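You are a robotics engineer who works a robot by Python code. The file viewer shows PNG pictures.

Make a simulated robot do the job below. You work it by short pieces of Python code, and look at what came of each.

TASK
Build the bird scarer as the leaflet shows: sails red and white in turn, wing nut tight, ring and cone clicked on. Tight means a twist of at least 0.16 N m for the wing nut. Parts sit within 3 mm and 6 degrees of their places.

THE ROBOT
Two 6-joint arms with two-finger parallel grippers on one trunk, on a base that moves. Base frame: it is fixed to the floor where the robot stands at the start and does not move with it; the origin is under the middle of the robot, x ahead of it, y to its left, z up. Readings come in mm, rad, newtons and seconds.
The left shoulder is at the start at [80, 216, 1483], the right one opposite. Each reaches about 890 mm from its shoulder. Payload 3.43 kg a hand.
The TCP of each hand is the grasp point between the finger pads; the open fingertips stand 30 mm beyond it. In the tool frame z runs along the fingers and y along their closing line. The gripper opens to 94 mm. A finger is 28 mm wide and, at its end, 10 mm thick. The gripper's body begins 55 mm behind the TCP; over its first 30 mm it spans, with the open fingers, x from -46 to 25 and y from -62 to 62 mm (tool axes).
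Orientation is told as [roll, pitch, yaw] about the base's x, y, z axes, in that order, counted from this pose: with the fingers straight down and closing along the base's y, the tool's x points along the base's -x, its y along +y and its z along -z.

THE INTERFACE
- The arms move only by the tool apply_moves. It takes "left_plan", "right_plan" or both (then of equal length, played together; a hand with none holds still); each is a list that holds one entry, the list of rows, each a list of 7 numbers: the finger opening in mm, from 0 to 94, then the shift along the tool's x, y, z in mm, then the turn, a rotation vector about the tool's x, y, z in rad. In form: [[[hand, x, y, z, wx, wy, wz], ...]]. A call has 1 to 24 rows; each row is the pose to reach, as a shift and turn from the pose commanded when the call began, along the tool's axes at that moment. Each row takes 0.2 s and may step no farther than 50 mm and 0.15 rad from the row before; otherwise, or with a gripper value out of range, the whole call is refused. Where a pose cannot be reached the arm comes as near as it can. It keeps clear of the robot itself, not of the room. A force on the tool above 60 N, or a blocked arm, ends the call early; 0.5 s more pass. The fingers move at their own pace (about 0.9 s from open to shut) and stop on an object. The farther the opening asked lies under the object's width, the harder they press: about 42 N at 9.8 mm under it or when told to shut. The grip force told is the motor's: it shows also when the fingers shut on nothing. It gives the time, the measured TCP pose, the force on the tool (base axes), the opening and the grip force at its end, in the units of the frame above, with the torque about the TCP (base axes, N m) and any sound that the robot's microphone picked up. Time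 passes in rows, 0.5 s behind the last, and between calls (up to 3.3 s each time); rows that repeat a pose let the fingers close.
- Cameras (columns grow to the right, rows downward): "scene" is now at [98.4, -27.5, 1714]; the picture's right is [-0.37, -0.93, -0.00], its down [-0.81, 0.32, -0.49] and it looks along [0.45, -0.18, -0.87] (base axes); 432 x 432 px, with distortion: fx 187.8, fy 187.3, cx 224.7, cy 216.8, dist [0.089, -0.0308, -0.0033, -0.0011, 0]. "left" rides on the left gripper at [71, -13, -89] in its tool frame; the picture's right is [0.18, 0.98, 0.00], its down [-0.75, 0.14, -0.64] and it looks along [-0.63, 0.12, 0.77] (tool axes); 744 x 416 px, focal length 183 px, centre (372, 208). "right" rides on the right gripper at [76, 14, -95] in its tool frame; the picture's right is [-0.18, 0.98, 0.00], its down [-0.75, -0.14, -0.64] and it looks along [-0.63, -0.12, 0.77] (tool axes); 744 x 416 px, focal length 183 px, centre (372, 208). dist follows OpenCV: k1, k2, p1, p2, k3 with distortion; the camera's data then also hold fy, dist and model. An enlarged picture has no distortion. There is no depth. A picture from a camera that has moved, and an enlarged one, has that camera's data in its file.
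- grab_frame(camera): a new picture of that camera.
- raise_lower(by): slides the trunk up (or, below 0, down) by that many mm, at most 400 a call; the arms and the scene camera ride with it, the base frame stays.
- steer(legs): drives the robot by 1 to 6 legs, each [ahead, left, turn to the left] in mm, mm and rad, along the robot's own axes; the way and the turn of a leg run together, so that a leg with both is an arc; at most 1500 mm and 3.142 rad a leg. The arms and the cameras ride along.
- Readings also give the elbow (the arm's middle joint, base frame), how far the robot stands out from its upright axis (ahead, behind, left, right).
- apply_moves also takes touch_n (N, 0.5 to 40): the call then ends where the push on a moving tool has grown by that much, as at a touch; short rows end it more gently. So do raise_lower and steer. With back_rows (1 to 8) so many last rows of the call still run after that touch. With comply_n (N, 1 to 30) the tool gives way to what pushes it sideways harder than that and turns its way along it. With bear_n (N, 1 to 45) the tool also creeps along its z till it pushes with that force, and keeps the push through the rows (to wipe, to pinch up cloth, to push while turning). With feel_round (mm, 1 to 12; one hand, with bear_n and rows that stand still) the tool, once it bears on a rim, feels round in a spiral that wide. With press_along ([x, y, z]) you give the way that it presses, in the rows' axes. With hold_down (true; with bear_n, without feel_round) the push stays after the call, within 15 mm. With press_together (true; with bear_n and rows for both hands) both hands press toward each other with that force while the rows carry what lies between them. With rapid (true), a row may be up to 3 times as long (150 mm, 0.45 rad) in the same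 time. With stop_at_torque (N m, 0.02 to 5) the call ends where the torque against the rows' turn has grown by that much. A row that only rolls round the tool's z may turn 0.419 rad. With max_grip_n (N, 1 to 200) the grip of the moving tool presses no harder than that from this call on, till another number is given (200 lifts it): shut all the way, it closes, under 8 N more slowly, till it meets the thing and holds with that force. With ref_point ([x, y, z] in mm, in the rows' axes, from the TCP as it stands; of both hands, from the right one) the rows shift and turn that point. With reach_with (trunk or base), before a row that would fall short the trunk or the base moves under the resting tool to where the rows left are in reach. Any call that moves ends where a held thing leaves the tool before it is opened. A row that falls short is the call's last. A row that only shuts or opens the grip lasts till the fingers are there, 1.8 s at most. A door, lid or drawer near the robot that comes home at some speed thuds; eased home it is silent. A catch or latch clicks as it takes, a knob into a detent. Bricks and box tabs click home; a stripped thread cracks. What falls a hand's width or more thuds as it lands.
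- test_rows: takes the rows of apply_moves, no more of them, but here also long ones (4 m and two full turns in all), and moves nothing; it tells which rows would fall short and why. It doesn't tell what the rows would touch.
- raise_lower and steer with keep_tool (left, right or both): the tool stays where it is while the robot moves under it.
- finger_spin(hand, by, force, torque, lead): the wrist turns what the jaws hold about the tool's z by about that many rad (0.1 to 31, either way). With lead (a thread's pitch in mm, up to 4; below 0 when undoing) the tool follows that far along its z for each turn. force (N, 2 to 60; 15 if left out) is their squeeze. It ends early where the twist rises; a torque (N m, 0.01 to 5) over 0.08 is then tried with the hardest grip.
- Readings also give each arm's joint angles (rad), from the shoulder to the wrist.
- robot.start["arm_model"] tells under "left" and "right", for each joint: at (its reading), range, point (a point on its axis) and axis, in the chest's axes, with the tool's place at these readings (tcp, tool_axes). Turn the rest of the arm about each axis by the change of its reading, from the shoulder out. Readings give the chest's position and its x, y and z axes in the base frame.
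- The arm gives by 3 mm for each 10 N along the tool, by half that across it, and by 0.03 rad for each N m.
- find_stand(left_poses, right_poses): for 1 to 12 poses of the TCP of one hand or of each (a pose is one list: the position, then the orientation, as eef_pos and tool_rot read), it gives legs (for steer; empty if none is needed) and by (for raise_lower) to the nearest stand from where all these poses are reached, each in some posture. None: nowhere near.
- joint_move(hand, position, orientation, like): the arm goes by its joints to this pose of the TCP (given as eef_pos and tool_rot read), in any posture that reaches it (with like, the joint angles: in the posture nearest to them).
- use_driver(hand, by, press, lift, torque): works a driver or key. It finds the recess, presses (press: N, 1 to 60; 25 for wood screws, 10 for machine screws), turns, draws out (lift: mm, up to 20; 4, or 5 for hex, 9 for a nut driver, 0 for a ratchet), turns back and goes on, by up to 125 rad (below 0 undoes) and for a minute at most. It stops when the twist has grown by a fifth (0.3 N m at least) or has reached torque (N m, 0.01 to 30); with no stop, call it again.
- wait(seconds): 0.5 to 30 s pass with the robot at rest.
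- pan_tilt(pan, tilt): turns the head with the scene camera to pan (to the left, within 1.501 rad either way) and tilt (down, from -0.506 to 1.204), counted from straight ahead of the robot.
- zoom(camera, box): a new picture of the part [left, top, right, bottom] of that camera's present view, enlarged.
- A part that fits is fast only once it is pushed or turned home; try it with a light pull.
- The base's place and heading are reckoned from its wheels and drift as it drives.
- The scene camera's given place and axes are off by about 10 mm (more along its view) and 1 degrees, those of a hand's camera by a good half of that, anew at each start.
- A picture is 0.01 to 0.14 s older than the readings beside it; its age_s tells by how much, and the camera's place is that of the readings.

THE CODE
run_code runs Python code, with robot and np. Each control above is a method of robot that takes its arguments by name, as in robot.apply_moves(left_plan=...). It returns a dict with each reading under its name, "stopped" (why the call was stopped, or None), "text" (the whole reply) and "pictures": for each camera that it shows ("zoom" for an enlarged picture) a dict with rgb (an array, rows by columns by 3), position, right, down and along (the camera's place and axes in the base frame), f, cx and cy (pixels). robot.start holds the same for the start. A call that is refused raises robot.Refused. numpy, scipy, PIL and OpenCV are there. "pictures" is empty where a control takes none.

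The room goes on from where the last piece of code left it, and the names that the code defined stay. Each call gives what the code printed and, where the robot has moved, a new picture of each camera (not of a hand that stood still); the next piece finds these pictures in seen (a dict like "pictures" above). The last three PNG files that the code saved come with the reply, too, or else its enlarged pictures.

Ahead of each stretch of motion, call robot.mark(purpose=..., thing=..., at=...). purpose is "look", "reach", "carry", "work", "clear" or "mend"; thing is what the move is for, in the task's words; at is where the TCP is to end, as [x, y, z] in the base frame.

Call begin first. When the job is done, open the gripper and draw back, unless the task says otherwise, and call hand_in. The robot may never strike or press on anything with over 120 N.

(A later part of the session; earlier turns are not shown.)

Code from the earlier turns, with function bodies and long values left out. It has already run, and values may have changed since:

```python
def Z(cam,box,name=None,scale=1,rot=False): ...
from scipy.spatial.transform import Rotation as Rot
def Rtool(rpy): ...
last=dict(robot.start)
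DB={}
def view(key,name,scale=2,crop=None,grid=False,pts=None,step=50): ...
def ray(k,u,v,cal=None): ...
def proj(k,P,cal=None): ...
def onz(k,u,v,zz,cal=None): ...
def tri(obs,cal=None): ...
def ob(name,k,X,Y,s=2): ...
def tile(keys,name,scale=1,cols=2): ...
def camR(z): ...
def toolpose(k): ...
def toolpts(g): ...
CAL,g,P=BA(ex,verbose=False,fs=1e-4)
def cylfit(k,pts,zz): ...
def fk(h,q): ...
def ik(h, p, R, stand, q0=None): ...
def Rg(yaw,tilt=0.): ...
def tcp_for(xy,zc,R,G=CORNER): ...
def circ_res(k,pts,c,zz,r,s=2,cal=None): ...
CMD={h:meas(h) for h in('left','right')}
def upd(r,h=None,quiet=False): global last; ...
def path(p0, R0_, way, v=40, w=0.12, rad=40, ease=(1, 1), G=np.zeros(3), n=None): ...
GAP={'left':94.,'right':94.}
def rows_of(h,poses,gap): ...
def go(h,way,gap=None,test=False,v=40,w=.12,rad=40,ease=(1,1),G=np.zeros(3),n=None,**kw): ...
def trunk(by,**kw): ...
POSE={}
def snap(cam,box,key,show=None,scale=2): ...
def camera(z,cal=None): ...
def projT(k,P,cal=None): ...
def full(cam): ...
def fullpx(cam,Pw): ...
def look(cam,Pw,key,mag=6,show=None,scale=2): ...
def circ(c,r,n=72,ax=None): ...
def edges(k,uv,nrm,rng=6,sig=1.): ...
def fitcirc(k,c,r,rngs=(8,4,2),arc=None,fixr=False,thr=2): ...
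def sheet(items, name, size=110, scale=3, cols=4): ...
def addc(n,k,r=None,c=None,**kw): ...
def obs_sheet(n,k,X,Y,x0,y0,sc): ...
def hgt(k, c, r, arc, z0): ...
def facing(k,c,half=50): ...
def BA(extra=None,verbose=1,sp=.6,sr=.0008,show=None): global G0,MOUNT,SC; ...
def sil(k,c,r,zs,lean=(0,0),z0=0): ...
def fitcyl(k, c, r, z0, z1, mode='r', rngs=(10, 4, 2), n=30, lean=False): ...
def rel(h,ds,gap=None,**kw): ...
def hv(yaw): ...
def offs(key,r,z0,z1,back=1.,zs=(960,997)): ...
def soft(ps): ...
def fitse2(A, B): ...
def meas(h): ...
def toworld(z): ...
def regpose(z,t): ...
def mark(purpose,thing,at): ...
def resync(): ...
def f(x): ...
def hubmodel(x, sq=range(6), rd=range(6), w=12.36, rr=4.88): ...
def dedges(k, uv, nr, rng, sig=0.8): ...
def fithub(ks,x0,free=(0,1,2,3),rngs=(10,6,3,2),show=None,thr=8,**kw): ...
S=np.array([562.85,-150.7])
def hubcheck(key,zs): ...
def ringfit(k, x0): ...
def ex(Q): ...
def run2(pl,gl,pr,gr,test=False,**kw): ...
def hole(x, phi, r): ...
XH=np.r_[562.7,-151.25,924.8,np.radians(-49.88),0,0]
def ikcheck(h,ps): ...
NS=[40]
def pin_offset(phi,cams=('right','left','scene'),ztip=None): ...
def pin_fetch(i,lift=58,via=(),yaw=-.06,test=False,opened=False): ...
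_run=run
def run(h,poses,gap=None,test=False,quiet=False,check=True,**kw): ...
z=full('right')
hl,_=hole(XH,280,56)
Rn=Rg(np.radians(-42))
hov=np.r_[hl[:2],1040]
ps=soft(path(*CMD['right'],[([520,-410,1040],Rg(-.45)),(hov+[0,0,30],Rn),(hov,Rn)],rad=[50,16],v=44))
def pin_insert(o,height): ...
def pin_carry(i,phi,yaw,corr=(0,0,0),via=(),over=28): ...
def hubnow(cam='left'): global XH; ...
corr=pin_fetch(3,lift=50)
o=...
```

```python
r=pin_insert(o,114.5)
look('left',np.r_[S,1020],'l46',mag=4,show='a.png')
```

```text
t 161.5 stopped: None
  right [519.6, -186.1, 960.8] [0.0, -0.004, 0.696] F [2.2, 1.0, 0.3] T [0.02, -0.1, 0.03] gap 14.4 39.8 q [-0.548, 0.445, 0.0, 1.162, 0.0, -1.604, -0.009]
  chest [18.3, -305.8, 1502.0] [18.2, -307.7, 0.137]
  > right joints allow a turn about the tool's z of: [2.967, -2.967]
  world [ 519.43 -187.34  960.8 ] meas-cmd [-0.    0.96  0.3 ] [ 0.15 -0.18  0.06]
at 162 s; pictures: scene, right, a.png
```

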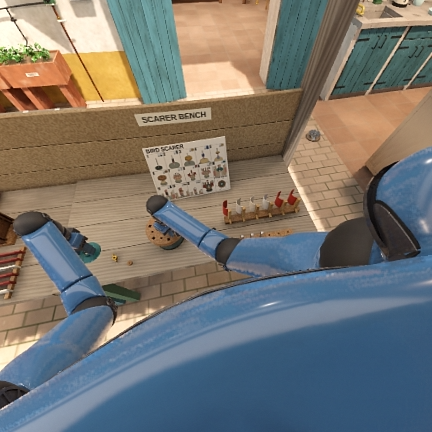

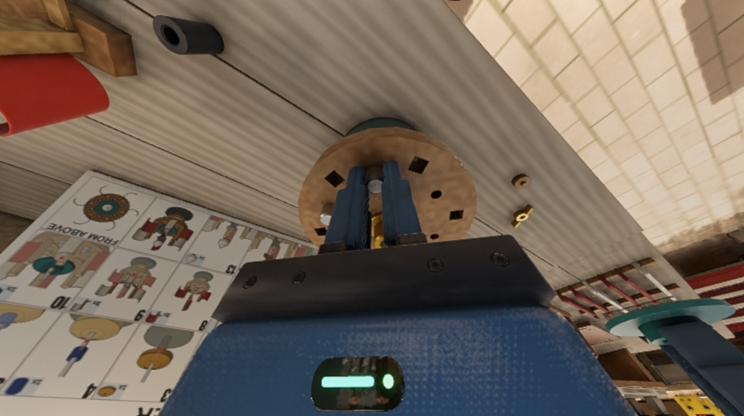

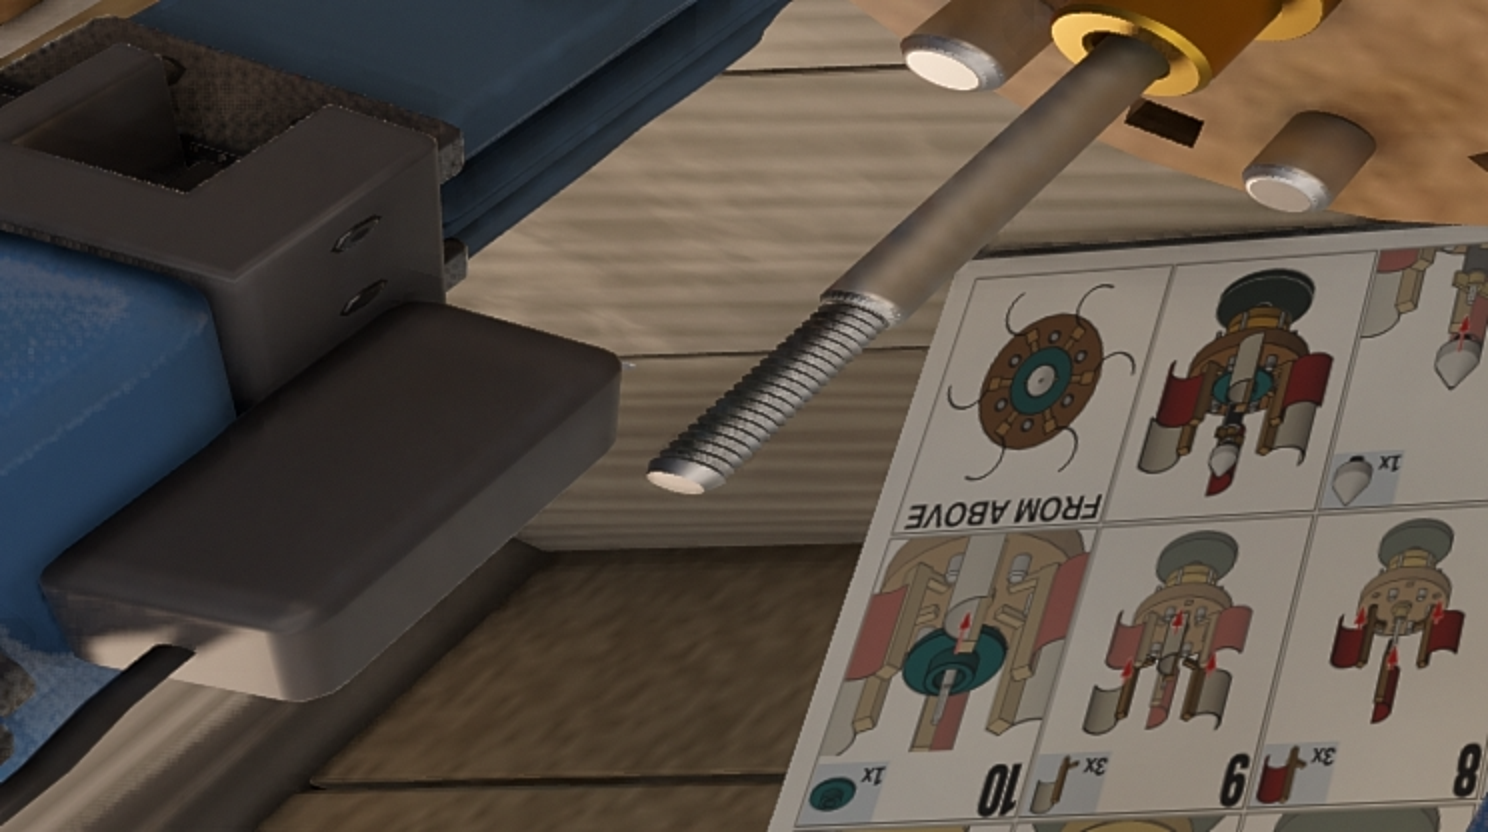

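```python
corr=pin_fetch(2,lift=50)
hubnow()
if corr is not None:
    pin_carry(2,160,-20,corr=corr,via=[(462,-380,1026),(488,-215,1058)],over=26);o=pin_offset(160)
```

```text
t 165.8 stopped: None
  right [434.1, -602.9, 925.4] [0.001, 0.0, -0.063] F [0.0, -0.9, -0.3] T [-0.01, -0.02, -0.03] gap 34.7 0.0 q [0.436, -0.094, 0.0, 1.759, 0.002, -1.665, -0.234]
  chest [17.9, -306.2, 1502.0] [18.1, -307.7, 0.137]
  > right joints allow a turn about the tool's z of: [3.142, -2.618]
  world [ 435.24 -604.41  925.4 ] meas-cmd [ 0.32 -1.07 -2.35] [ 0.06 -0.    0.01]
pin seen [-0.35  0.28  0.  ] 6.356634667581241 0.2745965917824664 side [-0.41 -0.01] 7.709368496114759 pose-cmd [ 0.41 -1.   -2.06]
corr [-0.7   0.69  1.44]
hub [ 563.05 -152.18  924.8 ] ang -49.75 tilt [0. 0.] n 124 med 0.27
ik max err 0.0 j6 min -1.98 j7 -0.22 1.13 elbow 1.24
grip 14.5 39.4 [0.2, -0.1, 0.4]
t 171.6 stopped: None
  right [511.1, -131.8, 1038.8] [0.004, 0.003, -0.347] F [0.8, -0.5, -0.2] T [0.01, 0.02, 0.01] gap 14.5 39.6 q [-0.637, 0.548, 0.0, 1.243, 0.003, -1.791, 1.124]
  chest [17.9, -305.7, 1502.0] [18.1, -307.8, 0.137]
  > right joints allow a turn about the tool's z of: [1.745, -4.014]
  world [ 510.75 -133.07 1038.8 ] meas-cmd [ 0.41  0.19 -1.2 ] [0.27 0.08 0.3 ]
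hub [ 562.31 -150.93  924.71] ang -49.98 tilt [0. 0.] n 61 med 0.18
   right t [0.48 0.88] off -0.74 r 3.98 lean 0.00 e 0.20
   kin offset [ 0.25 -0.8 ] height 114.94786482199163
hub [ 563.55 -152.38  924.8 ] ang -49.8 tilt [0. 0.] n 114 med 0.42
   left t [0.93 0.37] off -0.01 r 3.99 lean 0.42 e 0.07
hub [ 562.17 -151.38  924.8 ] ang -49.88 tilt [0. 0.] n 50 med 0.09
   scene t [-0.42  0.91] off -1.64 r 3.87 lean 0.26 e 0.05
offset [ 0.55 -1.23]
at 172 s; pictures: scene, right, b.png, a.png
```

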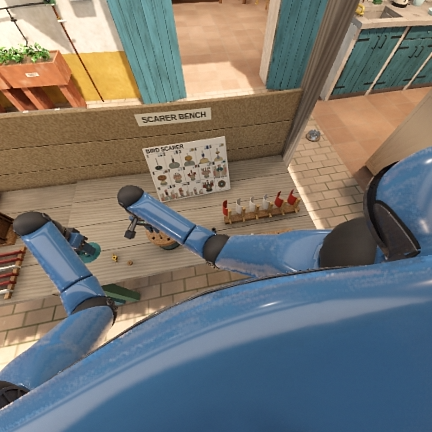

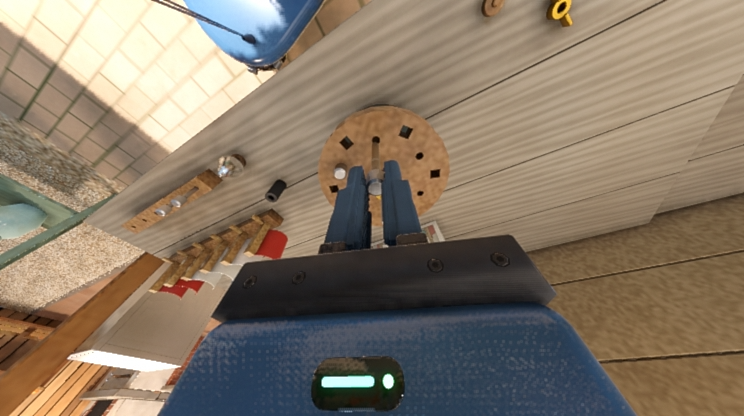

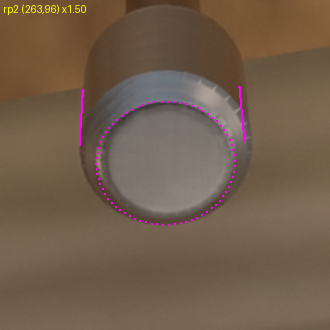

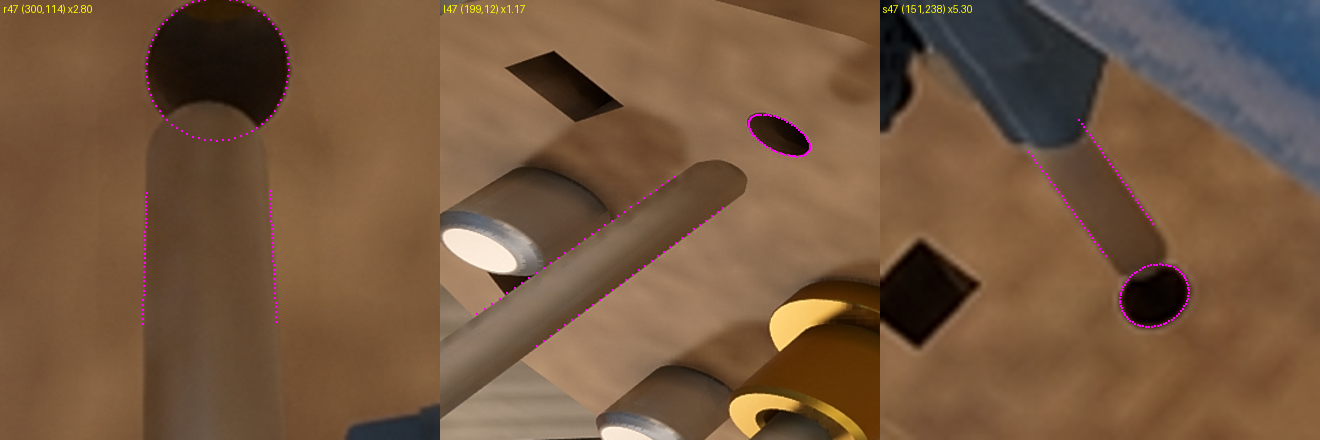

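```python
r=pin_insert(o,114.7)
def hubnow(cam='left'):
    global XH
    NS[0]+=1;k='h%d'%NS[0];look(cam,np.r_[S,930],k,mag=4.5 if cam=='left' else 6);x=fithub(k,XH,free=(0,1,2,3) if cam=='left' else (0,1,3),rngs=(8,4,2))
    XH=np.r_[562.6,-151.3,924.8,x[3],0,0];return k
```

```text
t 175.5 stopped: None
  right [510.1, -129.7, 959.0] [0.004, 0.003, -0.347] F [-0.4, 0.1, -0.4] T [-0.01, 0.05, -0.02] gap 14.5 39.8 q [-0.639, 0.559, 0.0, 0.97, 0.003, -1.529, 1.124]
  chest [17.3, -306.5, 1503.6] [18.1, -307.7, 0.137]
  > right joints allow a turn about the tool's z of: [1.745, -4.014]
  world [ 509.75 -130.97  959.  ] meas-cmd [-0.05  1.05 -1.3 ] [0.27 0.08 0.3 ]
at 175 s; pictures: scene, right
```

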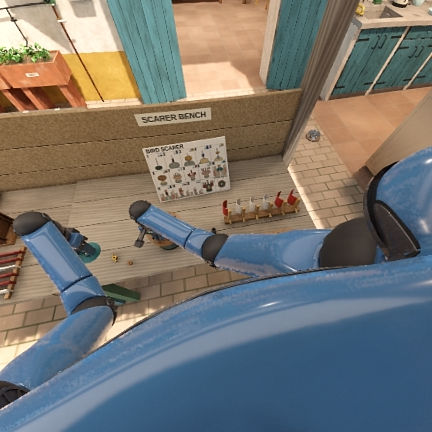

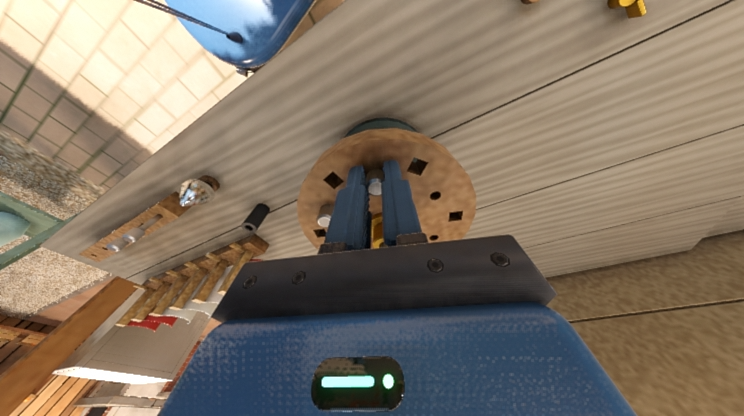

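```python
corr=pin_fetch(1,lift=50)
hubnow()
if corr is not None:
    pin_carry(1,100,60,corr=corr,via=[(465,-380,1026),(495,-150,1064)],over=26);o=pin_offset(100)
```

```text
t 179.4 stopped: None
  right [434.4, -550.9, 926.6] [-0.002, 0.003, -0.059] F [-0.3, 0.4, -0.2] T [0.01, -0.02, 0.01] gap 34.4 0.2 q [0.272, -0.122, 0.0, 1.789, -0.002, -1.669, -0.073]
  chest [17.3, -306.7, 1503.6] [18.2, -307.7, 0.137]
  > right joints allow a turn about the tool's z of: [2.967, -2.793]
  world [ 435.37 -552.4   926.6 ] meas-cmd [-2.67  1.19 -1.25] [-0.1   0.18  0.24]
pin seen [-1.1  -0.33  0.  ] 5.727580006571576 0.1994539821043002 side [-1.14 -0.49] 7.924197576802462 pose-cmd [-1.95  0.78 -1.2 ]
hub [ 562.63 -151.24  925.96] ang -49.71 tilt [0. 0.] n 114 med 0.17
at 179 s; pictures: scene, right, b.png
```

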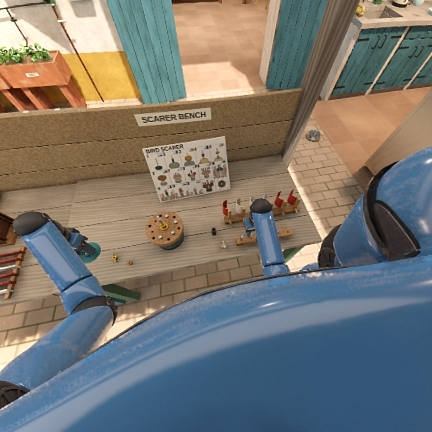

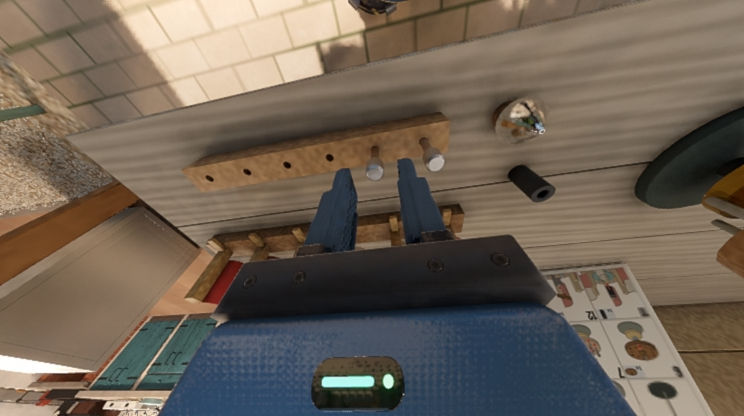

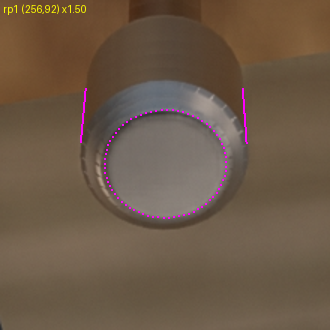

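```python
pin_carry(1,100,60,corr=np.array([.2,-.9,.8]),via=[(465,-380,1026),(495,-150,1064)],over=26);o=pin_offset(100)
```

```text
ik max err 0.0 j6 min -1.97 j7 -0.27 0.04 elbow 0.86
grip 14.4 39.8 [0.2, 0.6, -0.3]
t 185.5 stopped: None
  right [552.0, -92.9, 1038.0] [-0.003, -0.002, 1.046] F [0.2, 0.5, -1.9] T [-0.01, -0.04, 0.0] gap 14.4 39.5 q [-0.634, 0.754, 0.0, 0.874, -0.002, -1.625, -0.274]
  chest [18.0, -306.5, 1501.4] [18.1, -307.7, 0.137]
  > right joints allow a turn about the tool's z of: [3.142, -2.618]
  world [ 551.53  -94.04 1038.  ] meas-cmd [-1.07  2.16 -2.  ] [ 0.01 -0.21  0.11]
hub [ 561.68 -151.11  924.68] ang -49.8 tilt [0. 0.] n 104 med 0.17
   right t [-0.76  0.65] off 1.28 r 3.97 lean 0.00 e 0.14
   kin offset [-0.41  1.95] height 114.01347727778466
hub [ 563.   -151.73  924.8 ] ang -49.66 tilt [0. 0.] n 113 med 0.17
   left t [0.84 0.54] off 0.98 r 4.00 lean -0.22 e 0.07
hub [ 562.22 -151.37  924.8 ] ang -49.77 tilt [0. 0.] n 59 med 0.08
   scene t [-0.45  0.89] off 1.68 r 3.82 lean -0.46 e 0.10
offset [-0.06  1.89]
at 185 s; pictures: scene, right, a.png
```

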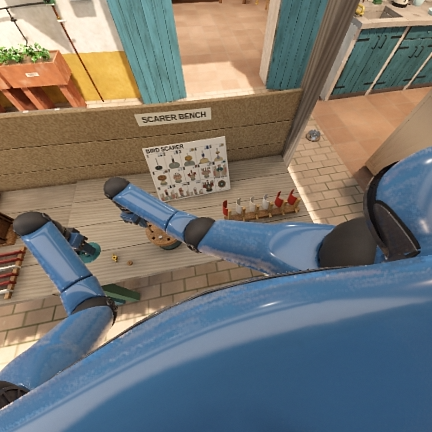

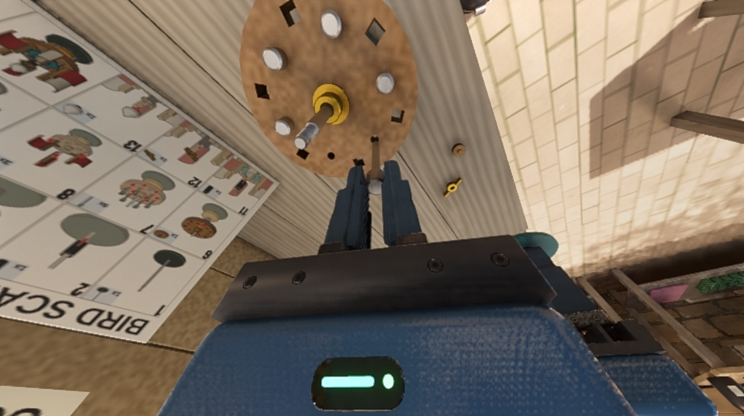

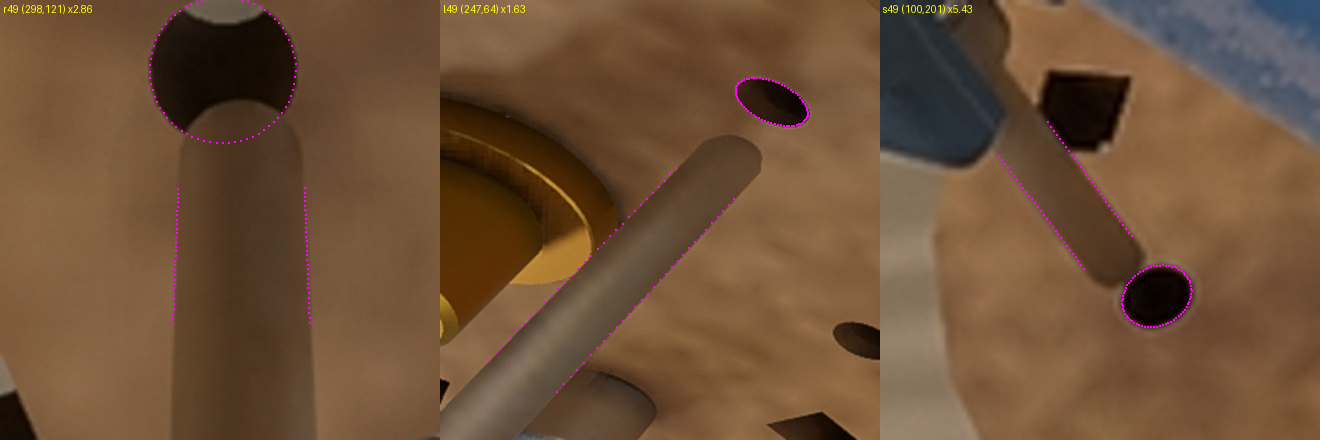

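```python
r=pin_insert(o,113.7)
```

```text
t 189.4 stopped: None
  right [552.1, -95.7, 961.5] [-0.002, 0.002, 1.046] F [-0.1, 1.5, -0.7] T [0.02, 0.0, -0.02] gap 14.4 40.2 q [-0.632, 0.869, 0.0, 0.394, -0.002, -1.262, -0.276]
  chest [17.7, -307.0, 1501.4] [18.2, -307.7, 0.137]
  > right joints allow a turn about the tool's z of: [3.142, -2.618]
  world [551.64 -96.84 961.5 ] meas-cmd [-1.02  1.25  0.2 ] [-0.16 -0.04  0.11]
at 189 s; pictures: scene, right
```

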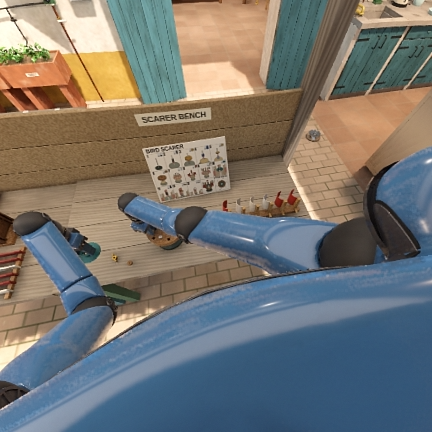

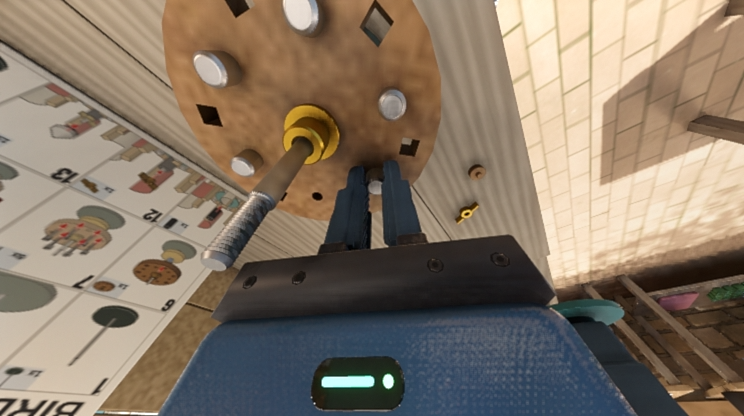

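```python
def pin_fetch(i,lift=58,via=(),yaw=-.06):
    p0,Rc=CMD['right'];pin=P['pin%d'%i];Rn=Rg(yaw)
    way=[(p0+[0,0,lift],Rc)]+[(np.array(v,float),Rc if R is None else R) for v,R in via]+[(pin+[4,12,85],Rn),(pin+[0,0,42],Rn)]
    ps=[CMD['right']]+soft(path(p0,Rc,way,rad=[26]+[40]*(len(way)-3)+[30],v=44))
    mark('clear','striker pin',p0+[0,0,lift]);mark('reach','striker pin',pin+[0,0,18])
    run('right',ps,gap=[28]+[34]*(len(ps)-1))
    k='rp%d'%i;look('right',pin,k,mag=6);c,r,e=fitcirc(k,pin,6.,rngs=(8,4,2));a=fitcyl(k,c,7.8,872,883,rngs=(6,3,2))
    p=POSE[DB[k]['pid']][0];print('pin seen',c-pin,r,e,'side',a[0]-pin[:2],a[1],'pose-cmd',p-CMD['right'][0])
    if e>.6 or abs(a[1]-7.8)>.5 or np.linalg.norm(a[0]-pin[:2])>3: return None
    corr=np.r_[a[0]-pin[:2],0]-.7*(p-CMD['right'][0]);print('corr',corr);return corr
corr=pin_fetch(0,lift=55,via=[((478,-105,1020),Rg(.85))])
hubnow()
if corr is not None:
    pin_carry(0,40,20,corr=corr,via=[(515,-400,1030),(632,-200,1062)],over=24);o=pin_offset(40)
```

```text
t 193.5 stopped: None
  right [438.4, -501.7, 925.1] [0.003, 0.0, -0.062] F [-0.2, 1.2, -0.8] T [0.02, 0.01, 0.03] gap 34.8 0.0 q [0.119, -0.12, 0.0, 1.785, 0.005, -1.662, 0.084]
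  chest [17.7, -306.4, 1501.5] [18.2, -307.7, 0.137]
  > right joints allow a turn about the tool's z of: [2.793, -2.967]
  world [ 439.22 -503.19  925.1 ] meas-cmd [-1.65  0.64 -2.68] [ 0.17 -0.01  0.07]
pin seen [-0.61  0.55  0.  ] 6.03654973560586 0.12959597450389493 side [-0.63  0.47] 7.916459481670385 pose-cmd [-1.34  0.75 -2.2 ]
corr [ 0.31 -0.05  1.54]
hub [ 562.25 -150.9   925.61] ang -49.27 tilt [0. 0.] n 103 med 0.11
ik max err 0.0 j6 min -1.97 j7 0.09 0.35 elbow 0.58
grip 14.6 40.7 [-0.9, -0.5, 2.4]
t 199.8 stopped: None
  right [605.0, -112.4, 1036.5] [0.001, -0.001, 0.351] F [-0.6, -0.5, -0.1] T [-0.03, 0.0, -0.02] gap 14.6 40.0 q [-0.553, 0.909, 0.0, 0.567, 0.0, -1.475, 0.342]
  chest [17.5, -306.1, 1501.5] [18.2, -307.8, 0.137]
  > right joints allow a turn about the tool's z of: [2.618, -3.316]
  world [ 604.59 -113.37 1036.5 ] meas-cmd [-0.45  1.39 -3.5 ] [ 0.07 -0.03  0.29]
hub [ 561.5  -151.07  924.65] ang -49.33 tilt [0. 0.] n 73 med 0.13
   right t [-0.17  0.99] off 0.86 r 3.96 lean 0.00 e 0.36
   kin offset [0.03 1.45] height 111.9282405899296
hub [ 563.4 -152.4  924.8] ang -49.33 tilt [0. 0.] n 89 med 0.51
   left t [0.78 0.62] off 0.56 r 4.01 lean 0.51 e 0.07
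hub [ 562.   -151.46  924.8 ] ang -49.37 tilt [0. 0.] n 101 med 0.08
   scene t [-0.38  0.93] off 0.84 r 3.86 lean 0.39 e 0.04
offset [0.01 0.89]
at 200 s; pictures: scene, right, a.png
```

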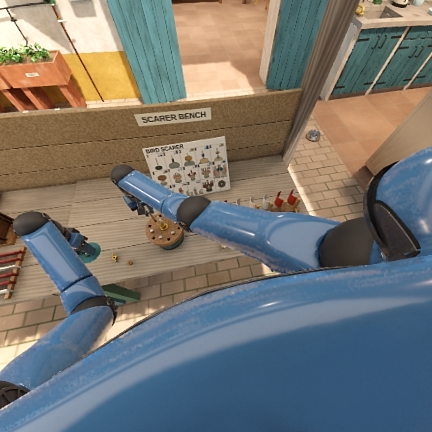

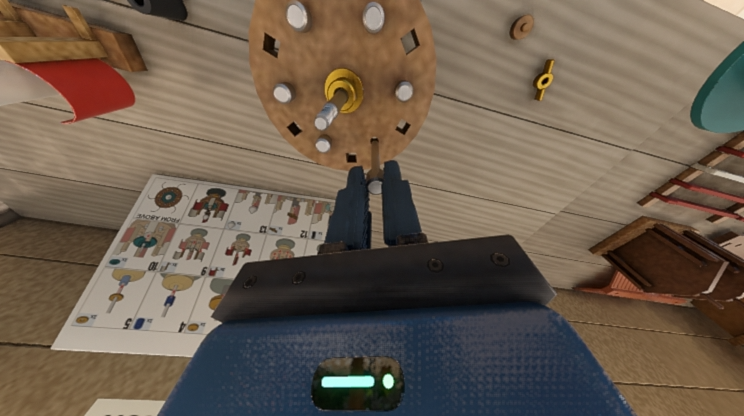

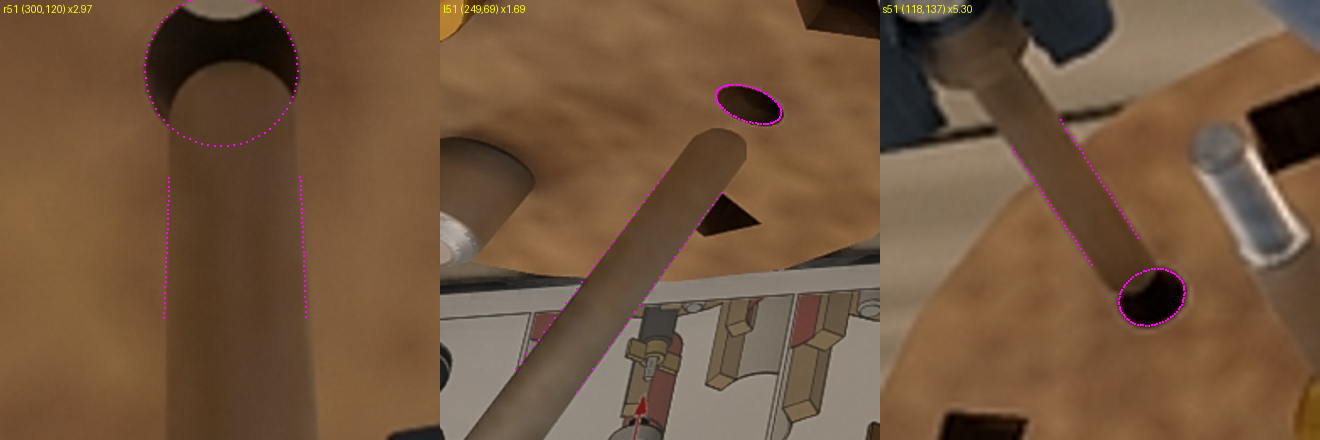

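```python
mark('carry','striker pin',CMD['right'][0]-[0,0,77])
rel('right',[[0,-.9,-2],[0,-.9,-4]],gap=4,quiet=True)
print(meas('right')[0])
r=trunk(-72.3,touch_n=6)
print(meas('right')[0],CMD['right'][0])
look('scene',[575,-520,880],'s52a',show='a.png');look('scene',[565,-780,880],'s52b',show='b.png')
```

```text
[ 605.29 -113.37 1032.  ]
t 205.4 stopped: None
  left [490.9, 133.6, 952.1] [-0.001, -0.001, -0.299] F [0.0, 1.2, -0.2] T [-0.03, 0.02, 0.01] gap 40.0 42.8 q [0.332, 0.353, 0.0, 1.504, 0.002, -1.859, -0.77]
  right [606.5, -113.1, 960.4] [-0.001, 0.001, 0.349] F [-0.7, -0.6, -0.5] T [0.01, 0.03, 0.02] gap 14.6 39.6 q [-0.552, 0.918, 0.0, 0.538, 0.0, -1.456, 0.34]
  chest [18.4, -306.6, 1430.3] [18.1, -307.7, 0.137]
[ 606.1  -114.07  960.4 ] [ 605.04 -115.66  963.7 ]
at 205 s; pictures: scene, right, left, a.png, b.png
```

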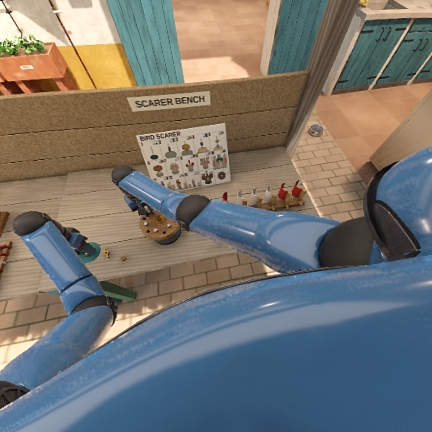

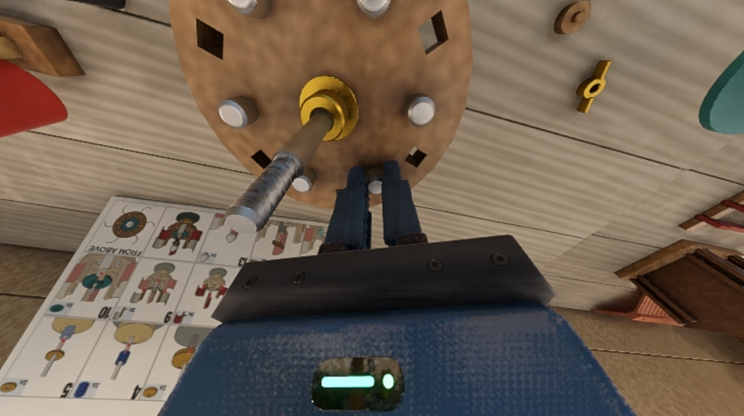

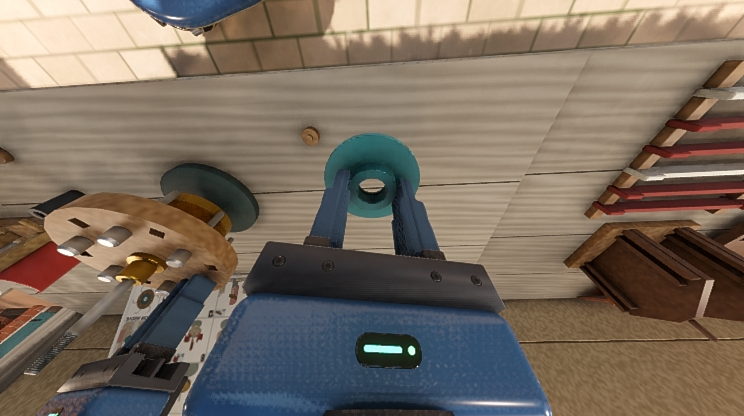

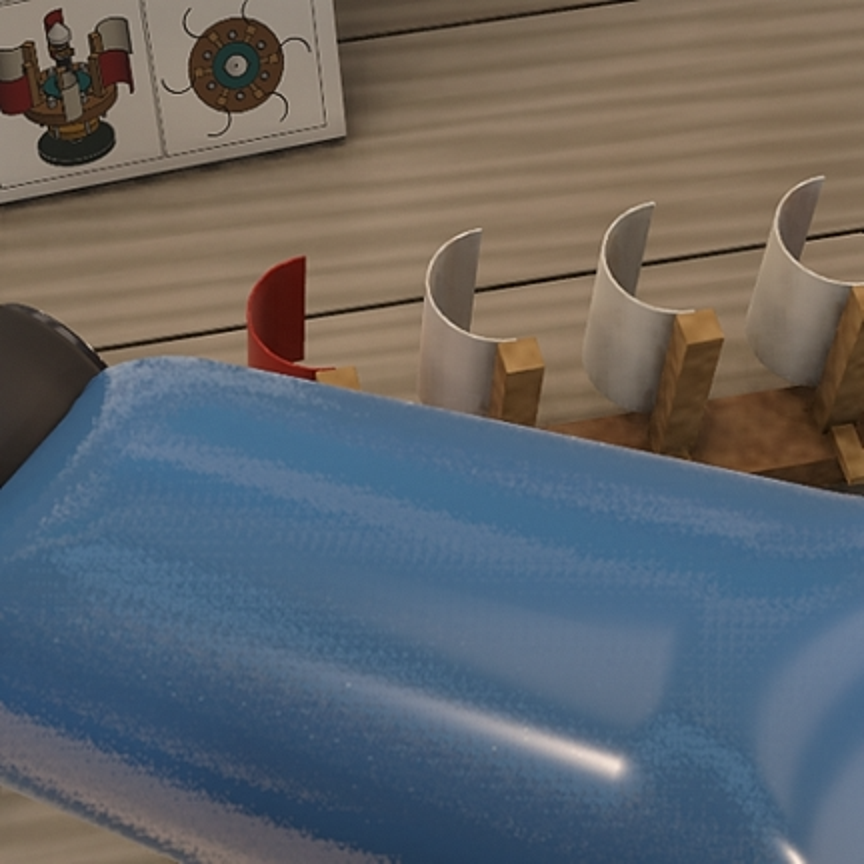

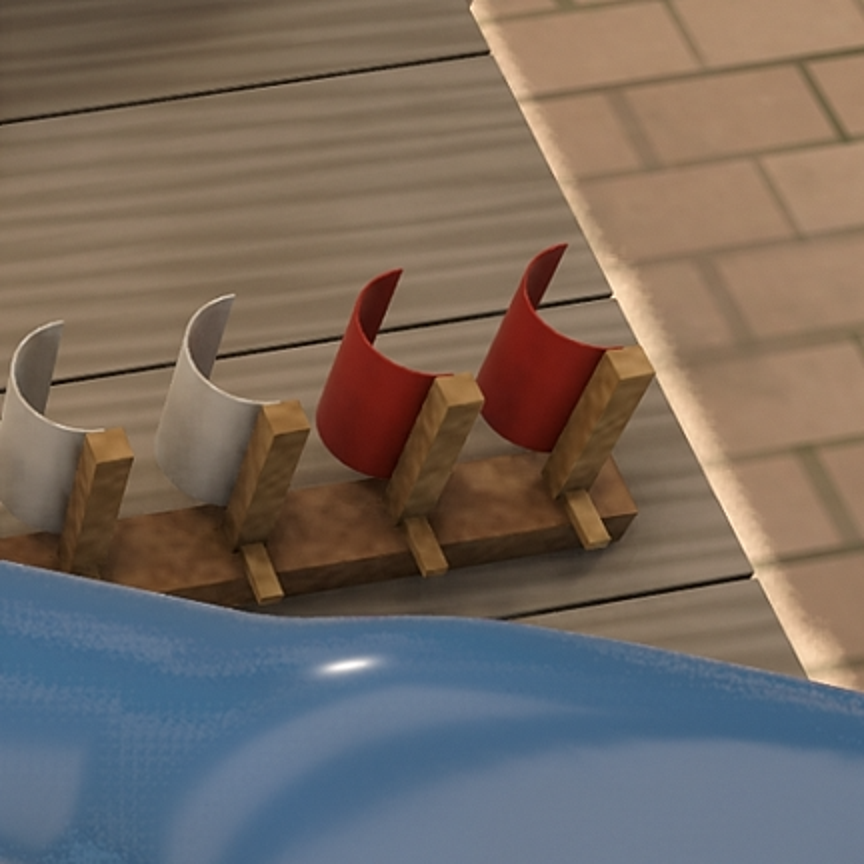

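```python
ZS=908.8
def loc(Q,c,a): 
    d=np.atleast_2d(Q)[:,:2]-c[:2];return np.c_[d@[np.cos(a),np.sin(a)],d@[-np.sin(a),np.cos(a)]]
tops={1:('s30a',[(516,268),(548,249),(579,274),(547,292)]),0:('s30a',[(343,360),(378,340),(406,370),(372,390)]),2:('s30a',[(682,177),(714,160),(743,184),(712,203)]),
      4:('s30b',[(471,326),(504,310),(532,334),(499,351)]),5:('s30b',[(617,249),(645,235),(674,256),(646,272)]),3:('s30b',[(322,408),(354,391),(383,417),(350,435)])}
tops={i:(k,v) for i,(k,v) in tops.items()}
POST={}
for i in sorted(tops):
    k,v=tops[i];Q=np.array([onz(k,X/2,Y/2,ZS) for X,Y in v]);POST[i]=Q.mean(0);print(i,POST[i],loc(Q,POST[i],-.065).round(1).tolist())
bl=np.array([onz('s30a',X/2,Y/2,ZS) for X,Y in[(533,258),(500,266),(470,266),(440,257),(415,240),(400,215),(398,192),(410,168),(430,155)]])
print(loc(bl,POST[1],-.065).round(1).tolist())
print('toe',loc(np.array([onz('s30a',X/2,Y/2,829) for X,Y in[(567,484),(587,471),(543,425),(521,437)]]),POST[1],-.065).round(1).tolist())
print('rack top',tri([('l6sail',1135/2,382/2),('s30a',263/2,513/2)]))
```

```text
0 [ 586.26 -479.53  908.8 ] [[7.5, 7.7], [7.9, -7.3], [-7.5, -7.5], [-8.0, 7.1]]
1 [ 581.82 -554.28  908.8 ] [[6.9, 8.4], [7.5, -6.3], [-7.1, -8.2], [-7.3, 6.1]]
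2 [ 577.2 -629.6  908.8] [[7.4, 8.0], [7.3, -6.9], [-6.9, -8.1], [-7.7, 7.0]]
3 [ 572.27 -704.11  908.8 ] [[7.7, 7.6], [7.6, -7.9], [-7.6, -7.9], [-7.7, 8.2]]
4 [ 568.19 -779.24  908.8 ] [[7.7, 8.0], [7.1, -8.3], [-7.6, -8.1], [-7.2, 8.4]]
5 [ 563.21 -854.47  908.8 ] [[7.4, 7.6], [7.0, -7.1], [-7.0, -7.9], [-7.4, 7.4]]
[[7.2, 0.6], [10.6, 12.5], [16.2, 21.3], [25.1, 27.6], [36.0, 30.2], [48.0, 27.7], [56.9, 21.8], [63.6, 11.4], [64.6, 1.6]]
toe [[-37.9, 2.8], [-37.4, -7.2], [-11.9, -6.8], [-11.8, 3.6]]
rack top (array([ 603.99, -453.63,  823.16]), array([0.21, 0.21]))
at 205 s; pictures: none, as the robot has not moved
```

```python
mark('clear','striker pin',CMD['right'][0]+[0,0,72])
rel('right',[[0,0,0]],gap=32,quiet=True)
trunk(72)
z=full('right');print('err',POSE[z['pid']][0]-CMD['right'][0])
YS=-.062;Rsl=Rg(YS)
def grip_pt(i): return POST[i]-8*hv(YS)
g=grip_pt(0)
ps=soft(path(*CMD['right'],[([625,-175,1040],Rg(.25)),(g+[4,14,85],Rsl),(g+[0,0,44],Rsl)],rad=[40,30],v=44))
mark('reach','red sail',g)
run('right',ps,gap=34);
look('right',POST[0]-[10,0,40],'r53',mag=3,show='a.png')
hubnow();view('h%d'%NS[0],'b.png')
```

```text
t 207.7 stopped: None
  left [490.6, 132.5, 1023.0] [-0.001, 0.001, -0.299] F [0.5, -0.1, -0.5] T [0.01, 0.0, -0.02] gap 40.0 42.6 q [0.33, 0.353, 0.0, 1.501, 0.002, -1.855, -0.77]
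  right [604.2, -113.0, 1032.1] [-0.001, -0.001, 0.349] F [0.6, 0.5, -1.2] T [0.0, -0.02, 0.01] gap 31.6 0.1 q [-0.553, 0.916, 0.0, 0.536, 0.0, -1.454, 0.342]
  chest [18.5, -305.3, 1502.0] [18.1, -307.7, 0.137]
err [-0.88  1.58 -3.25]
t 210.5 stopped: None
  right [578.6, -475.3, 949.6] [0.004, -0.003, -0.06] F [0.8, 0.5, 1.0] T [-0.02, 0.01, 0.02] gap 34.4 0.1 q [0.066, 0.272, 0.0, 1.386, 0.0, -1.658, 0.133]
  chest [18.6, -305.5, 1502.0] [18.2, -307.7, 0.137]
  > right joints allow a turn about the tool's z of: [2.793, -3.142]
  world [ 579.33 -476.35  949.6 ] meas-cmd [ 1.06  2.68 -3.2 ] [ 0.22 -0.19  0.3 ]
hub [ 562.49 -150.99  925.69] ang -49.34 tilt [0. 0.] n 86 med 0.16
at 211 s; pictures: scene, right, left, a.png, b.png
```

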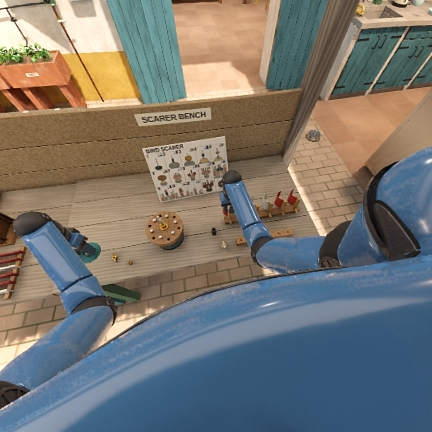

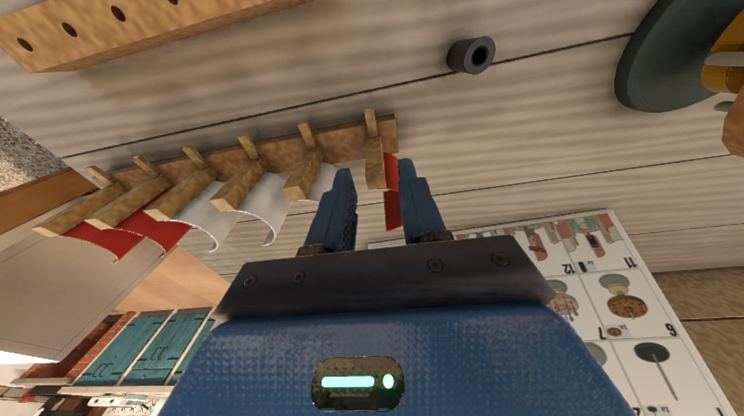

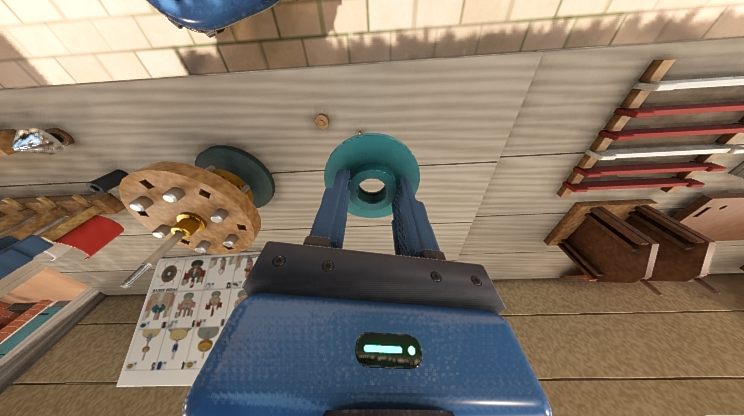

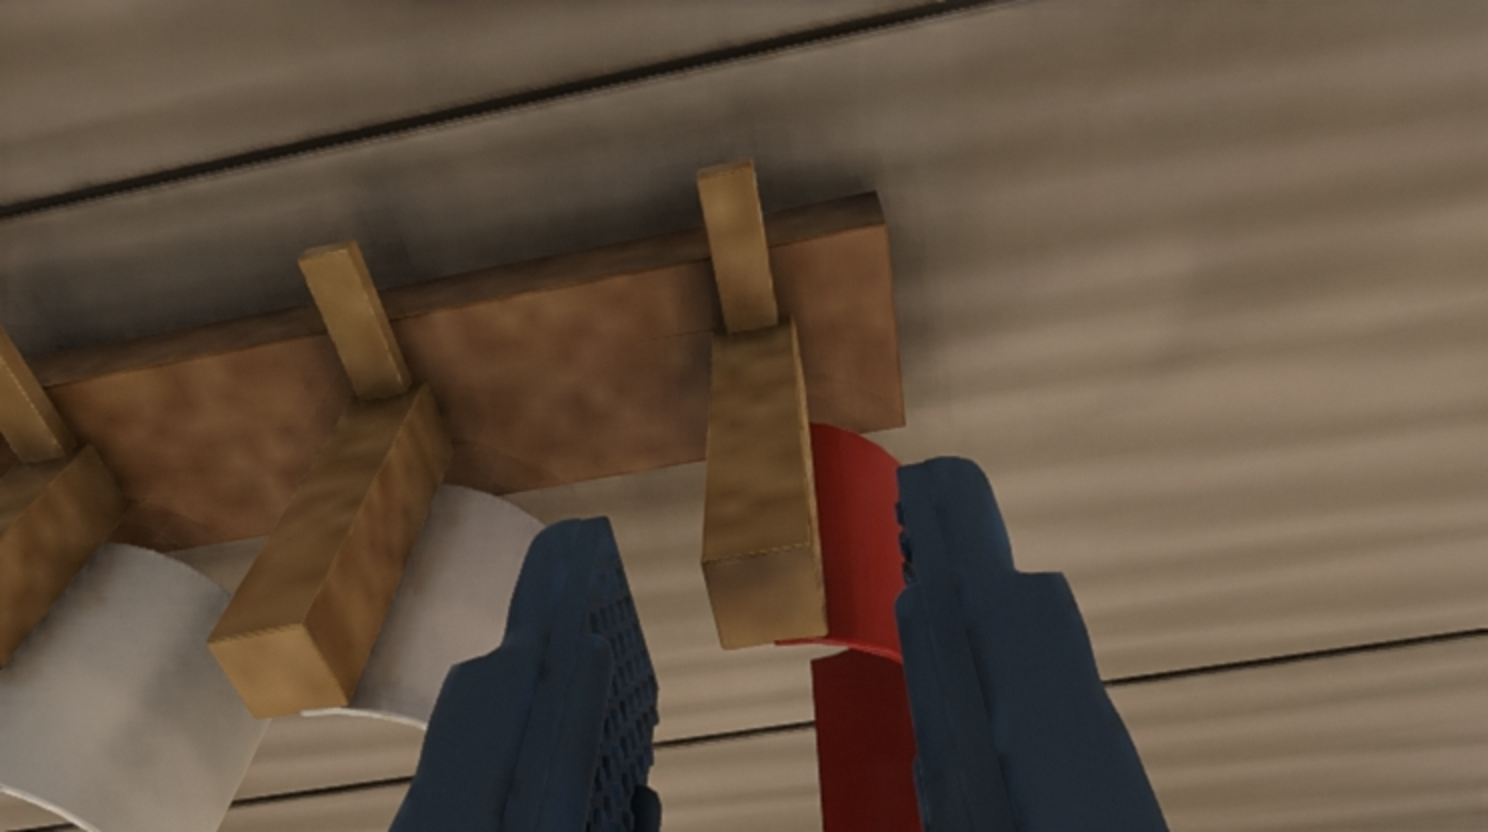

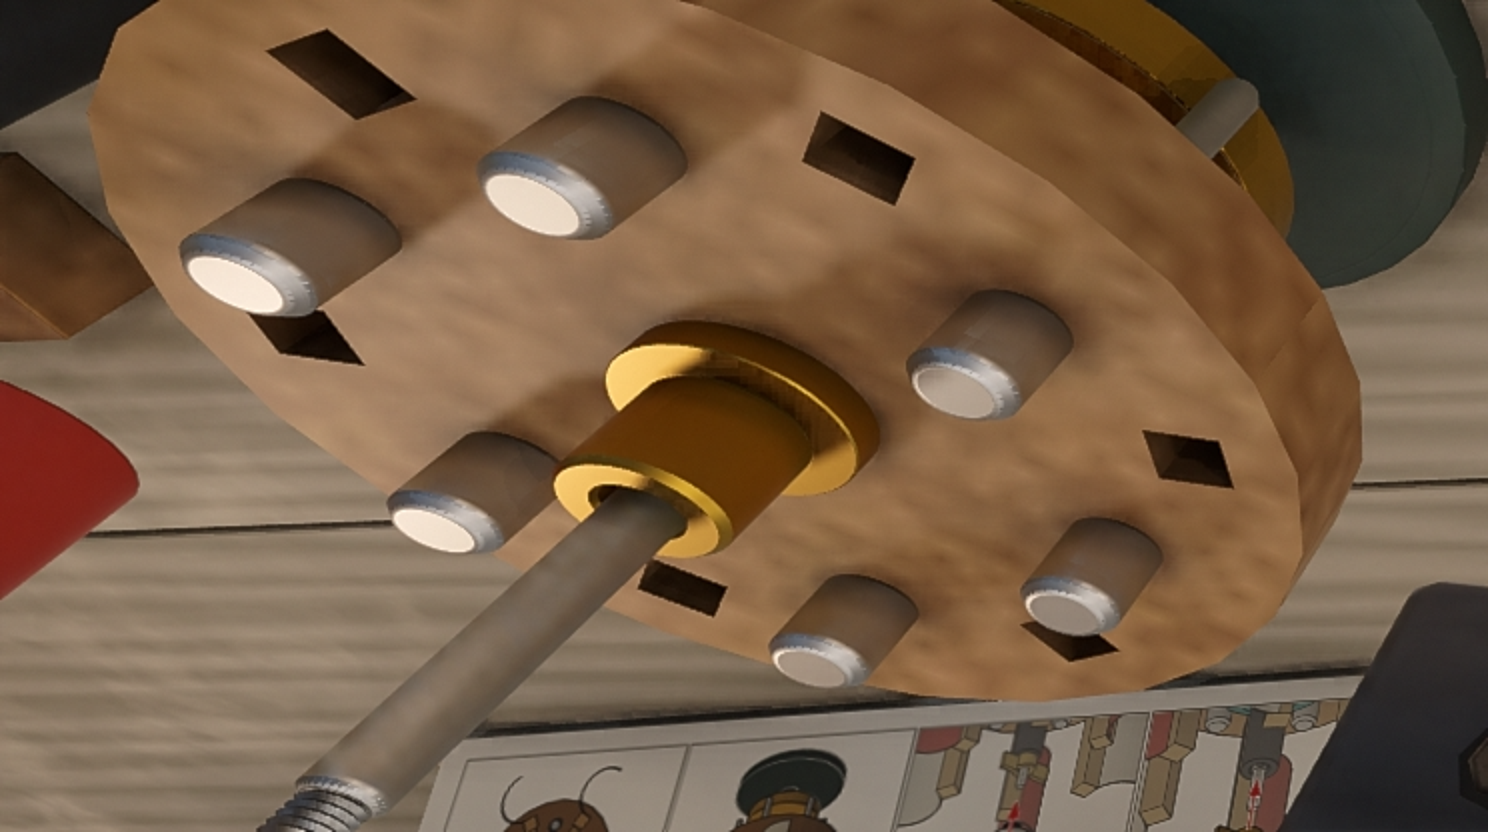

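```python
z=full('right');p,R=POSE[z['pid']];CMD['right']=(CMD['right'][0]+[.2,1.8,-3.0],Rot.from_rotvec(np.radians([.07,-.02,.13])).as_matrix()@CMD['right'][1])
for nm,a,b in [('0 top toe -y',(702,562),(406,370)),('0 top toe +y',(809,544),(372,390)),('0 top out +y',(826,635),(343,360)),('0 top out -y',(724,648),(378,340)),
   ('0 toe end -y',(697,177),(427,567)),('0 toe end +y',(753,165),(405,581)),('0 toe root -y',(727,334),(381,516)),('0 toe root +y',(778,324),(359,529)),
   ('1 top toe -y',(208,641),(579,274)),('1 top toe +y',(303,624),(547,292)),('1 top out +y',(349,704),(516,268)),('1 toe end -y',(299,260),(587,471)),('1 toe end +y',(357,248),(567,484)),('1 foot +y',(428,383),(515,443))]:
    Q,e=tri([('r53',a[0]/2,a[1]/2),('s30a',b[0]/2,b[1]/2)]);print(nm,Q,e[0].round(2),loc(Q,POST[int(nm[0])],YS))
look('right',POST[0]-[15,0,80],'r53a',mag=6,show='a.png');look('right',POST[0],'r53b',mag=6,show='b.png')
```

```text
0 top toe -y [ 578.1  -485.98  909.97] 0.33 [[-7.75 -6.94]]
0 top toe +y [ 578.24 -470.88  910.81] 0.47 [[-8.55  8.13]]
0 top out +y [ 593.78 -471.53  910.38] 0.35 [[7.   8.45]]
0 top out -y [ 593.2  -486.72  909.84] 0.05 [[ 7.37 -6.75]]
0 toe end -y [ 546.86 -481.66  831.76] 0.51 [[-39.2   -4.57]]
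0 toe end +y [ 547.44 -471.75  831.03] 0.59 [[-39.22   5.36]]
0 toe root -y [ 574.41 -483.45  830.81] 0.75 [[-11.59  -4.65]]
0 toe root +y [ 575.05 -473.55  830.35] 0.75 [[-11.56   5.27]]
1 top toe -y [ 602.39 -602.1   854.52] 0.39 [[ 23.5  -46.45]]
1 top toe +y [ 564.55 -533.14  929.08] 0.08 [[-18.54  20.03]]
1 top out +y [ 585.84 -541.79  915.52] 0.28 [[ 3.24 12.72]]
1 toe end -y [ 542.51 -555.8   833.38] 0.43 [[-39.14  -3.95]]
1 toe end +y [ 542.34 -544.25  835.21] 1.08 [[-40.02   7.56]]
1 foot +y [ 568.22 -542.34  834.3 ] 1.12 [[-14.31  11.07]]
at 211 s; pictures: a.png, b.png
```

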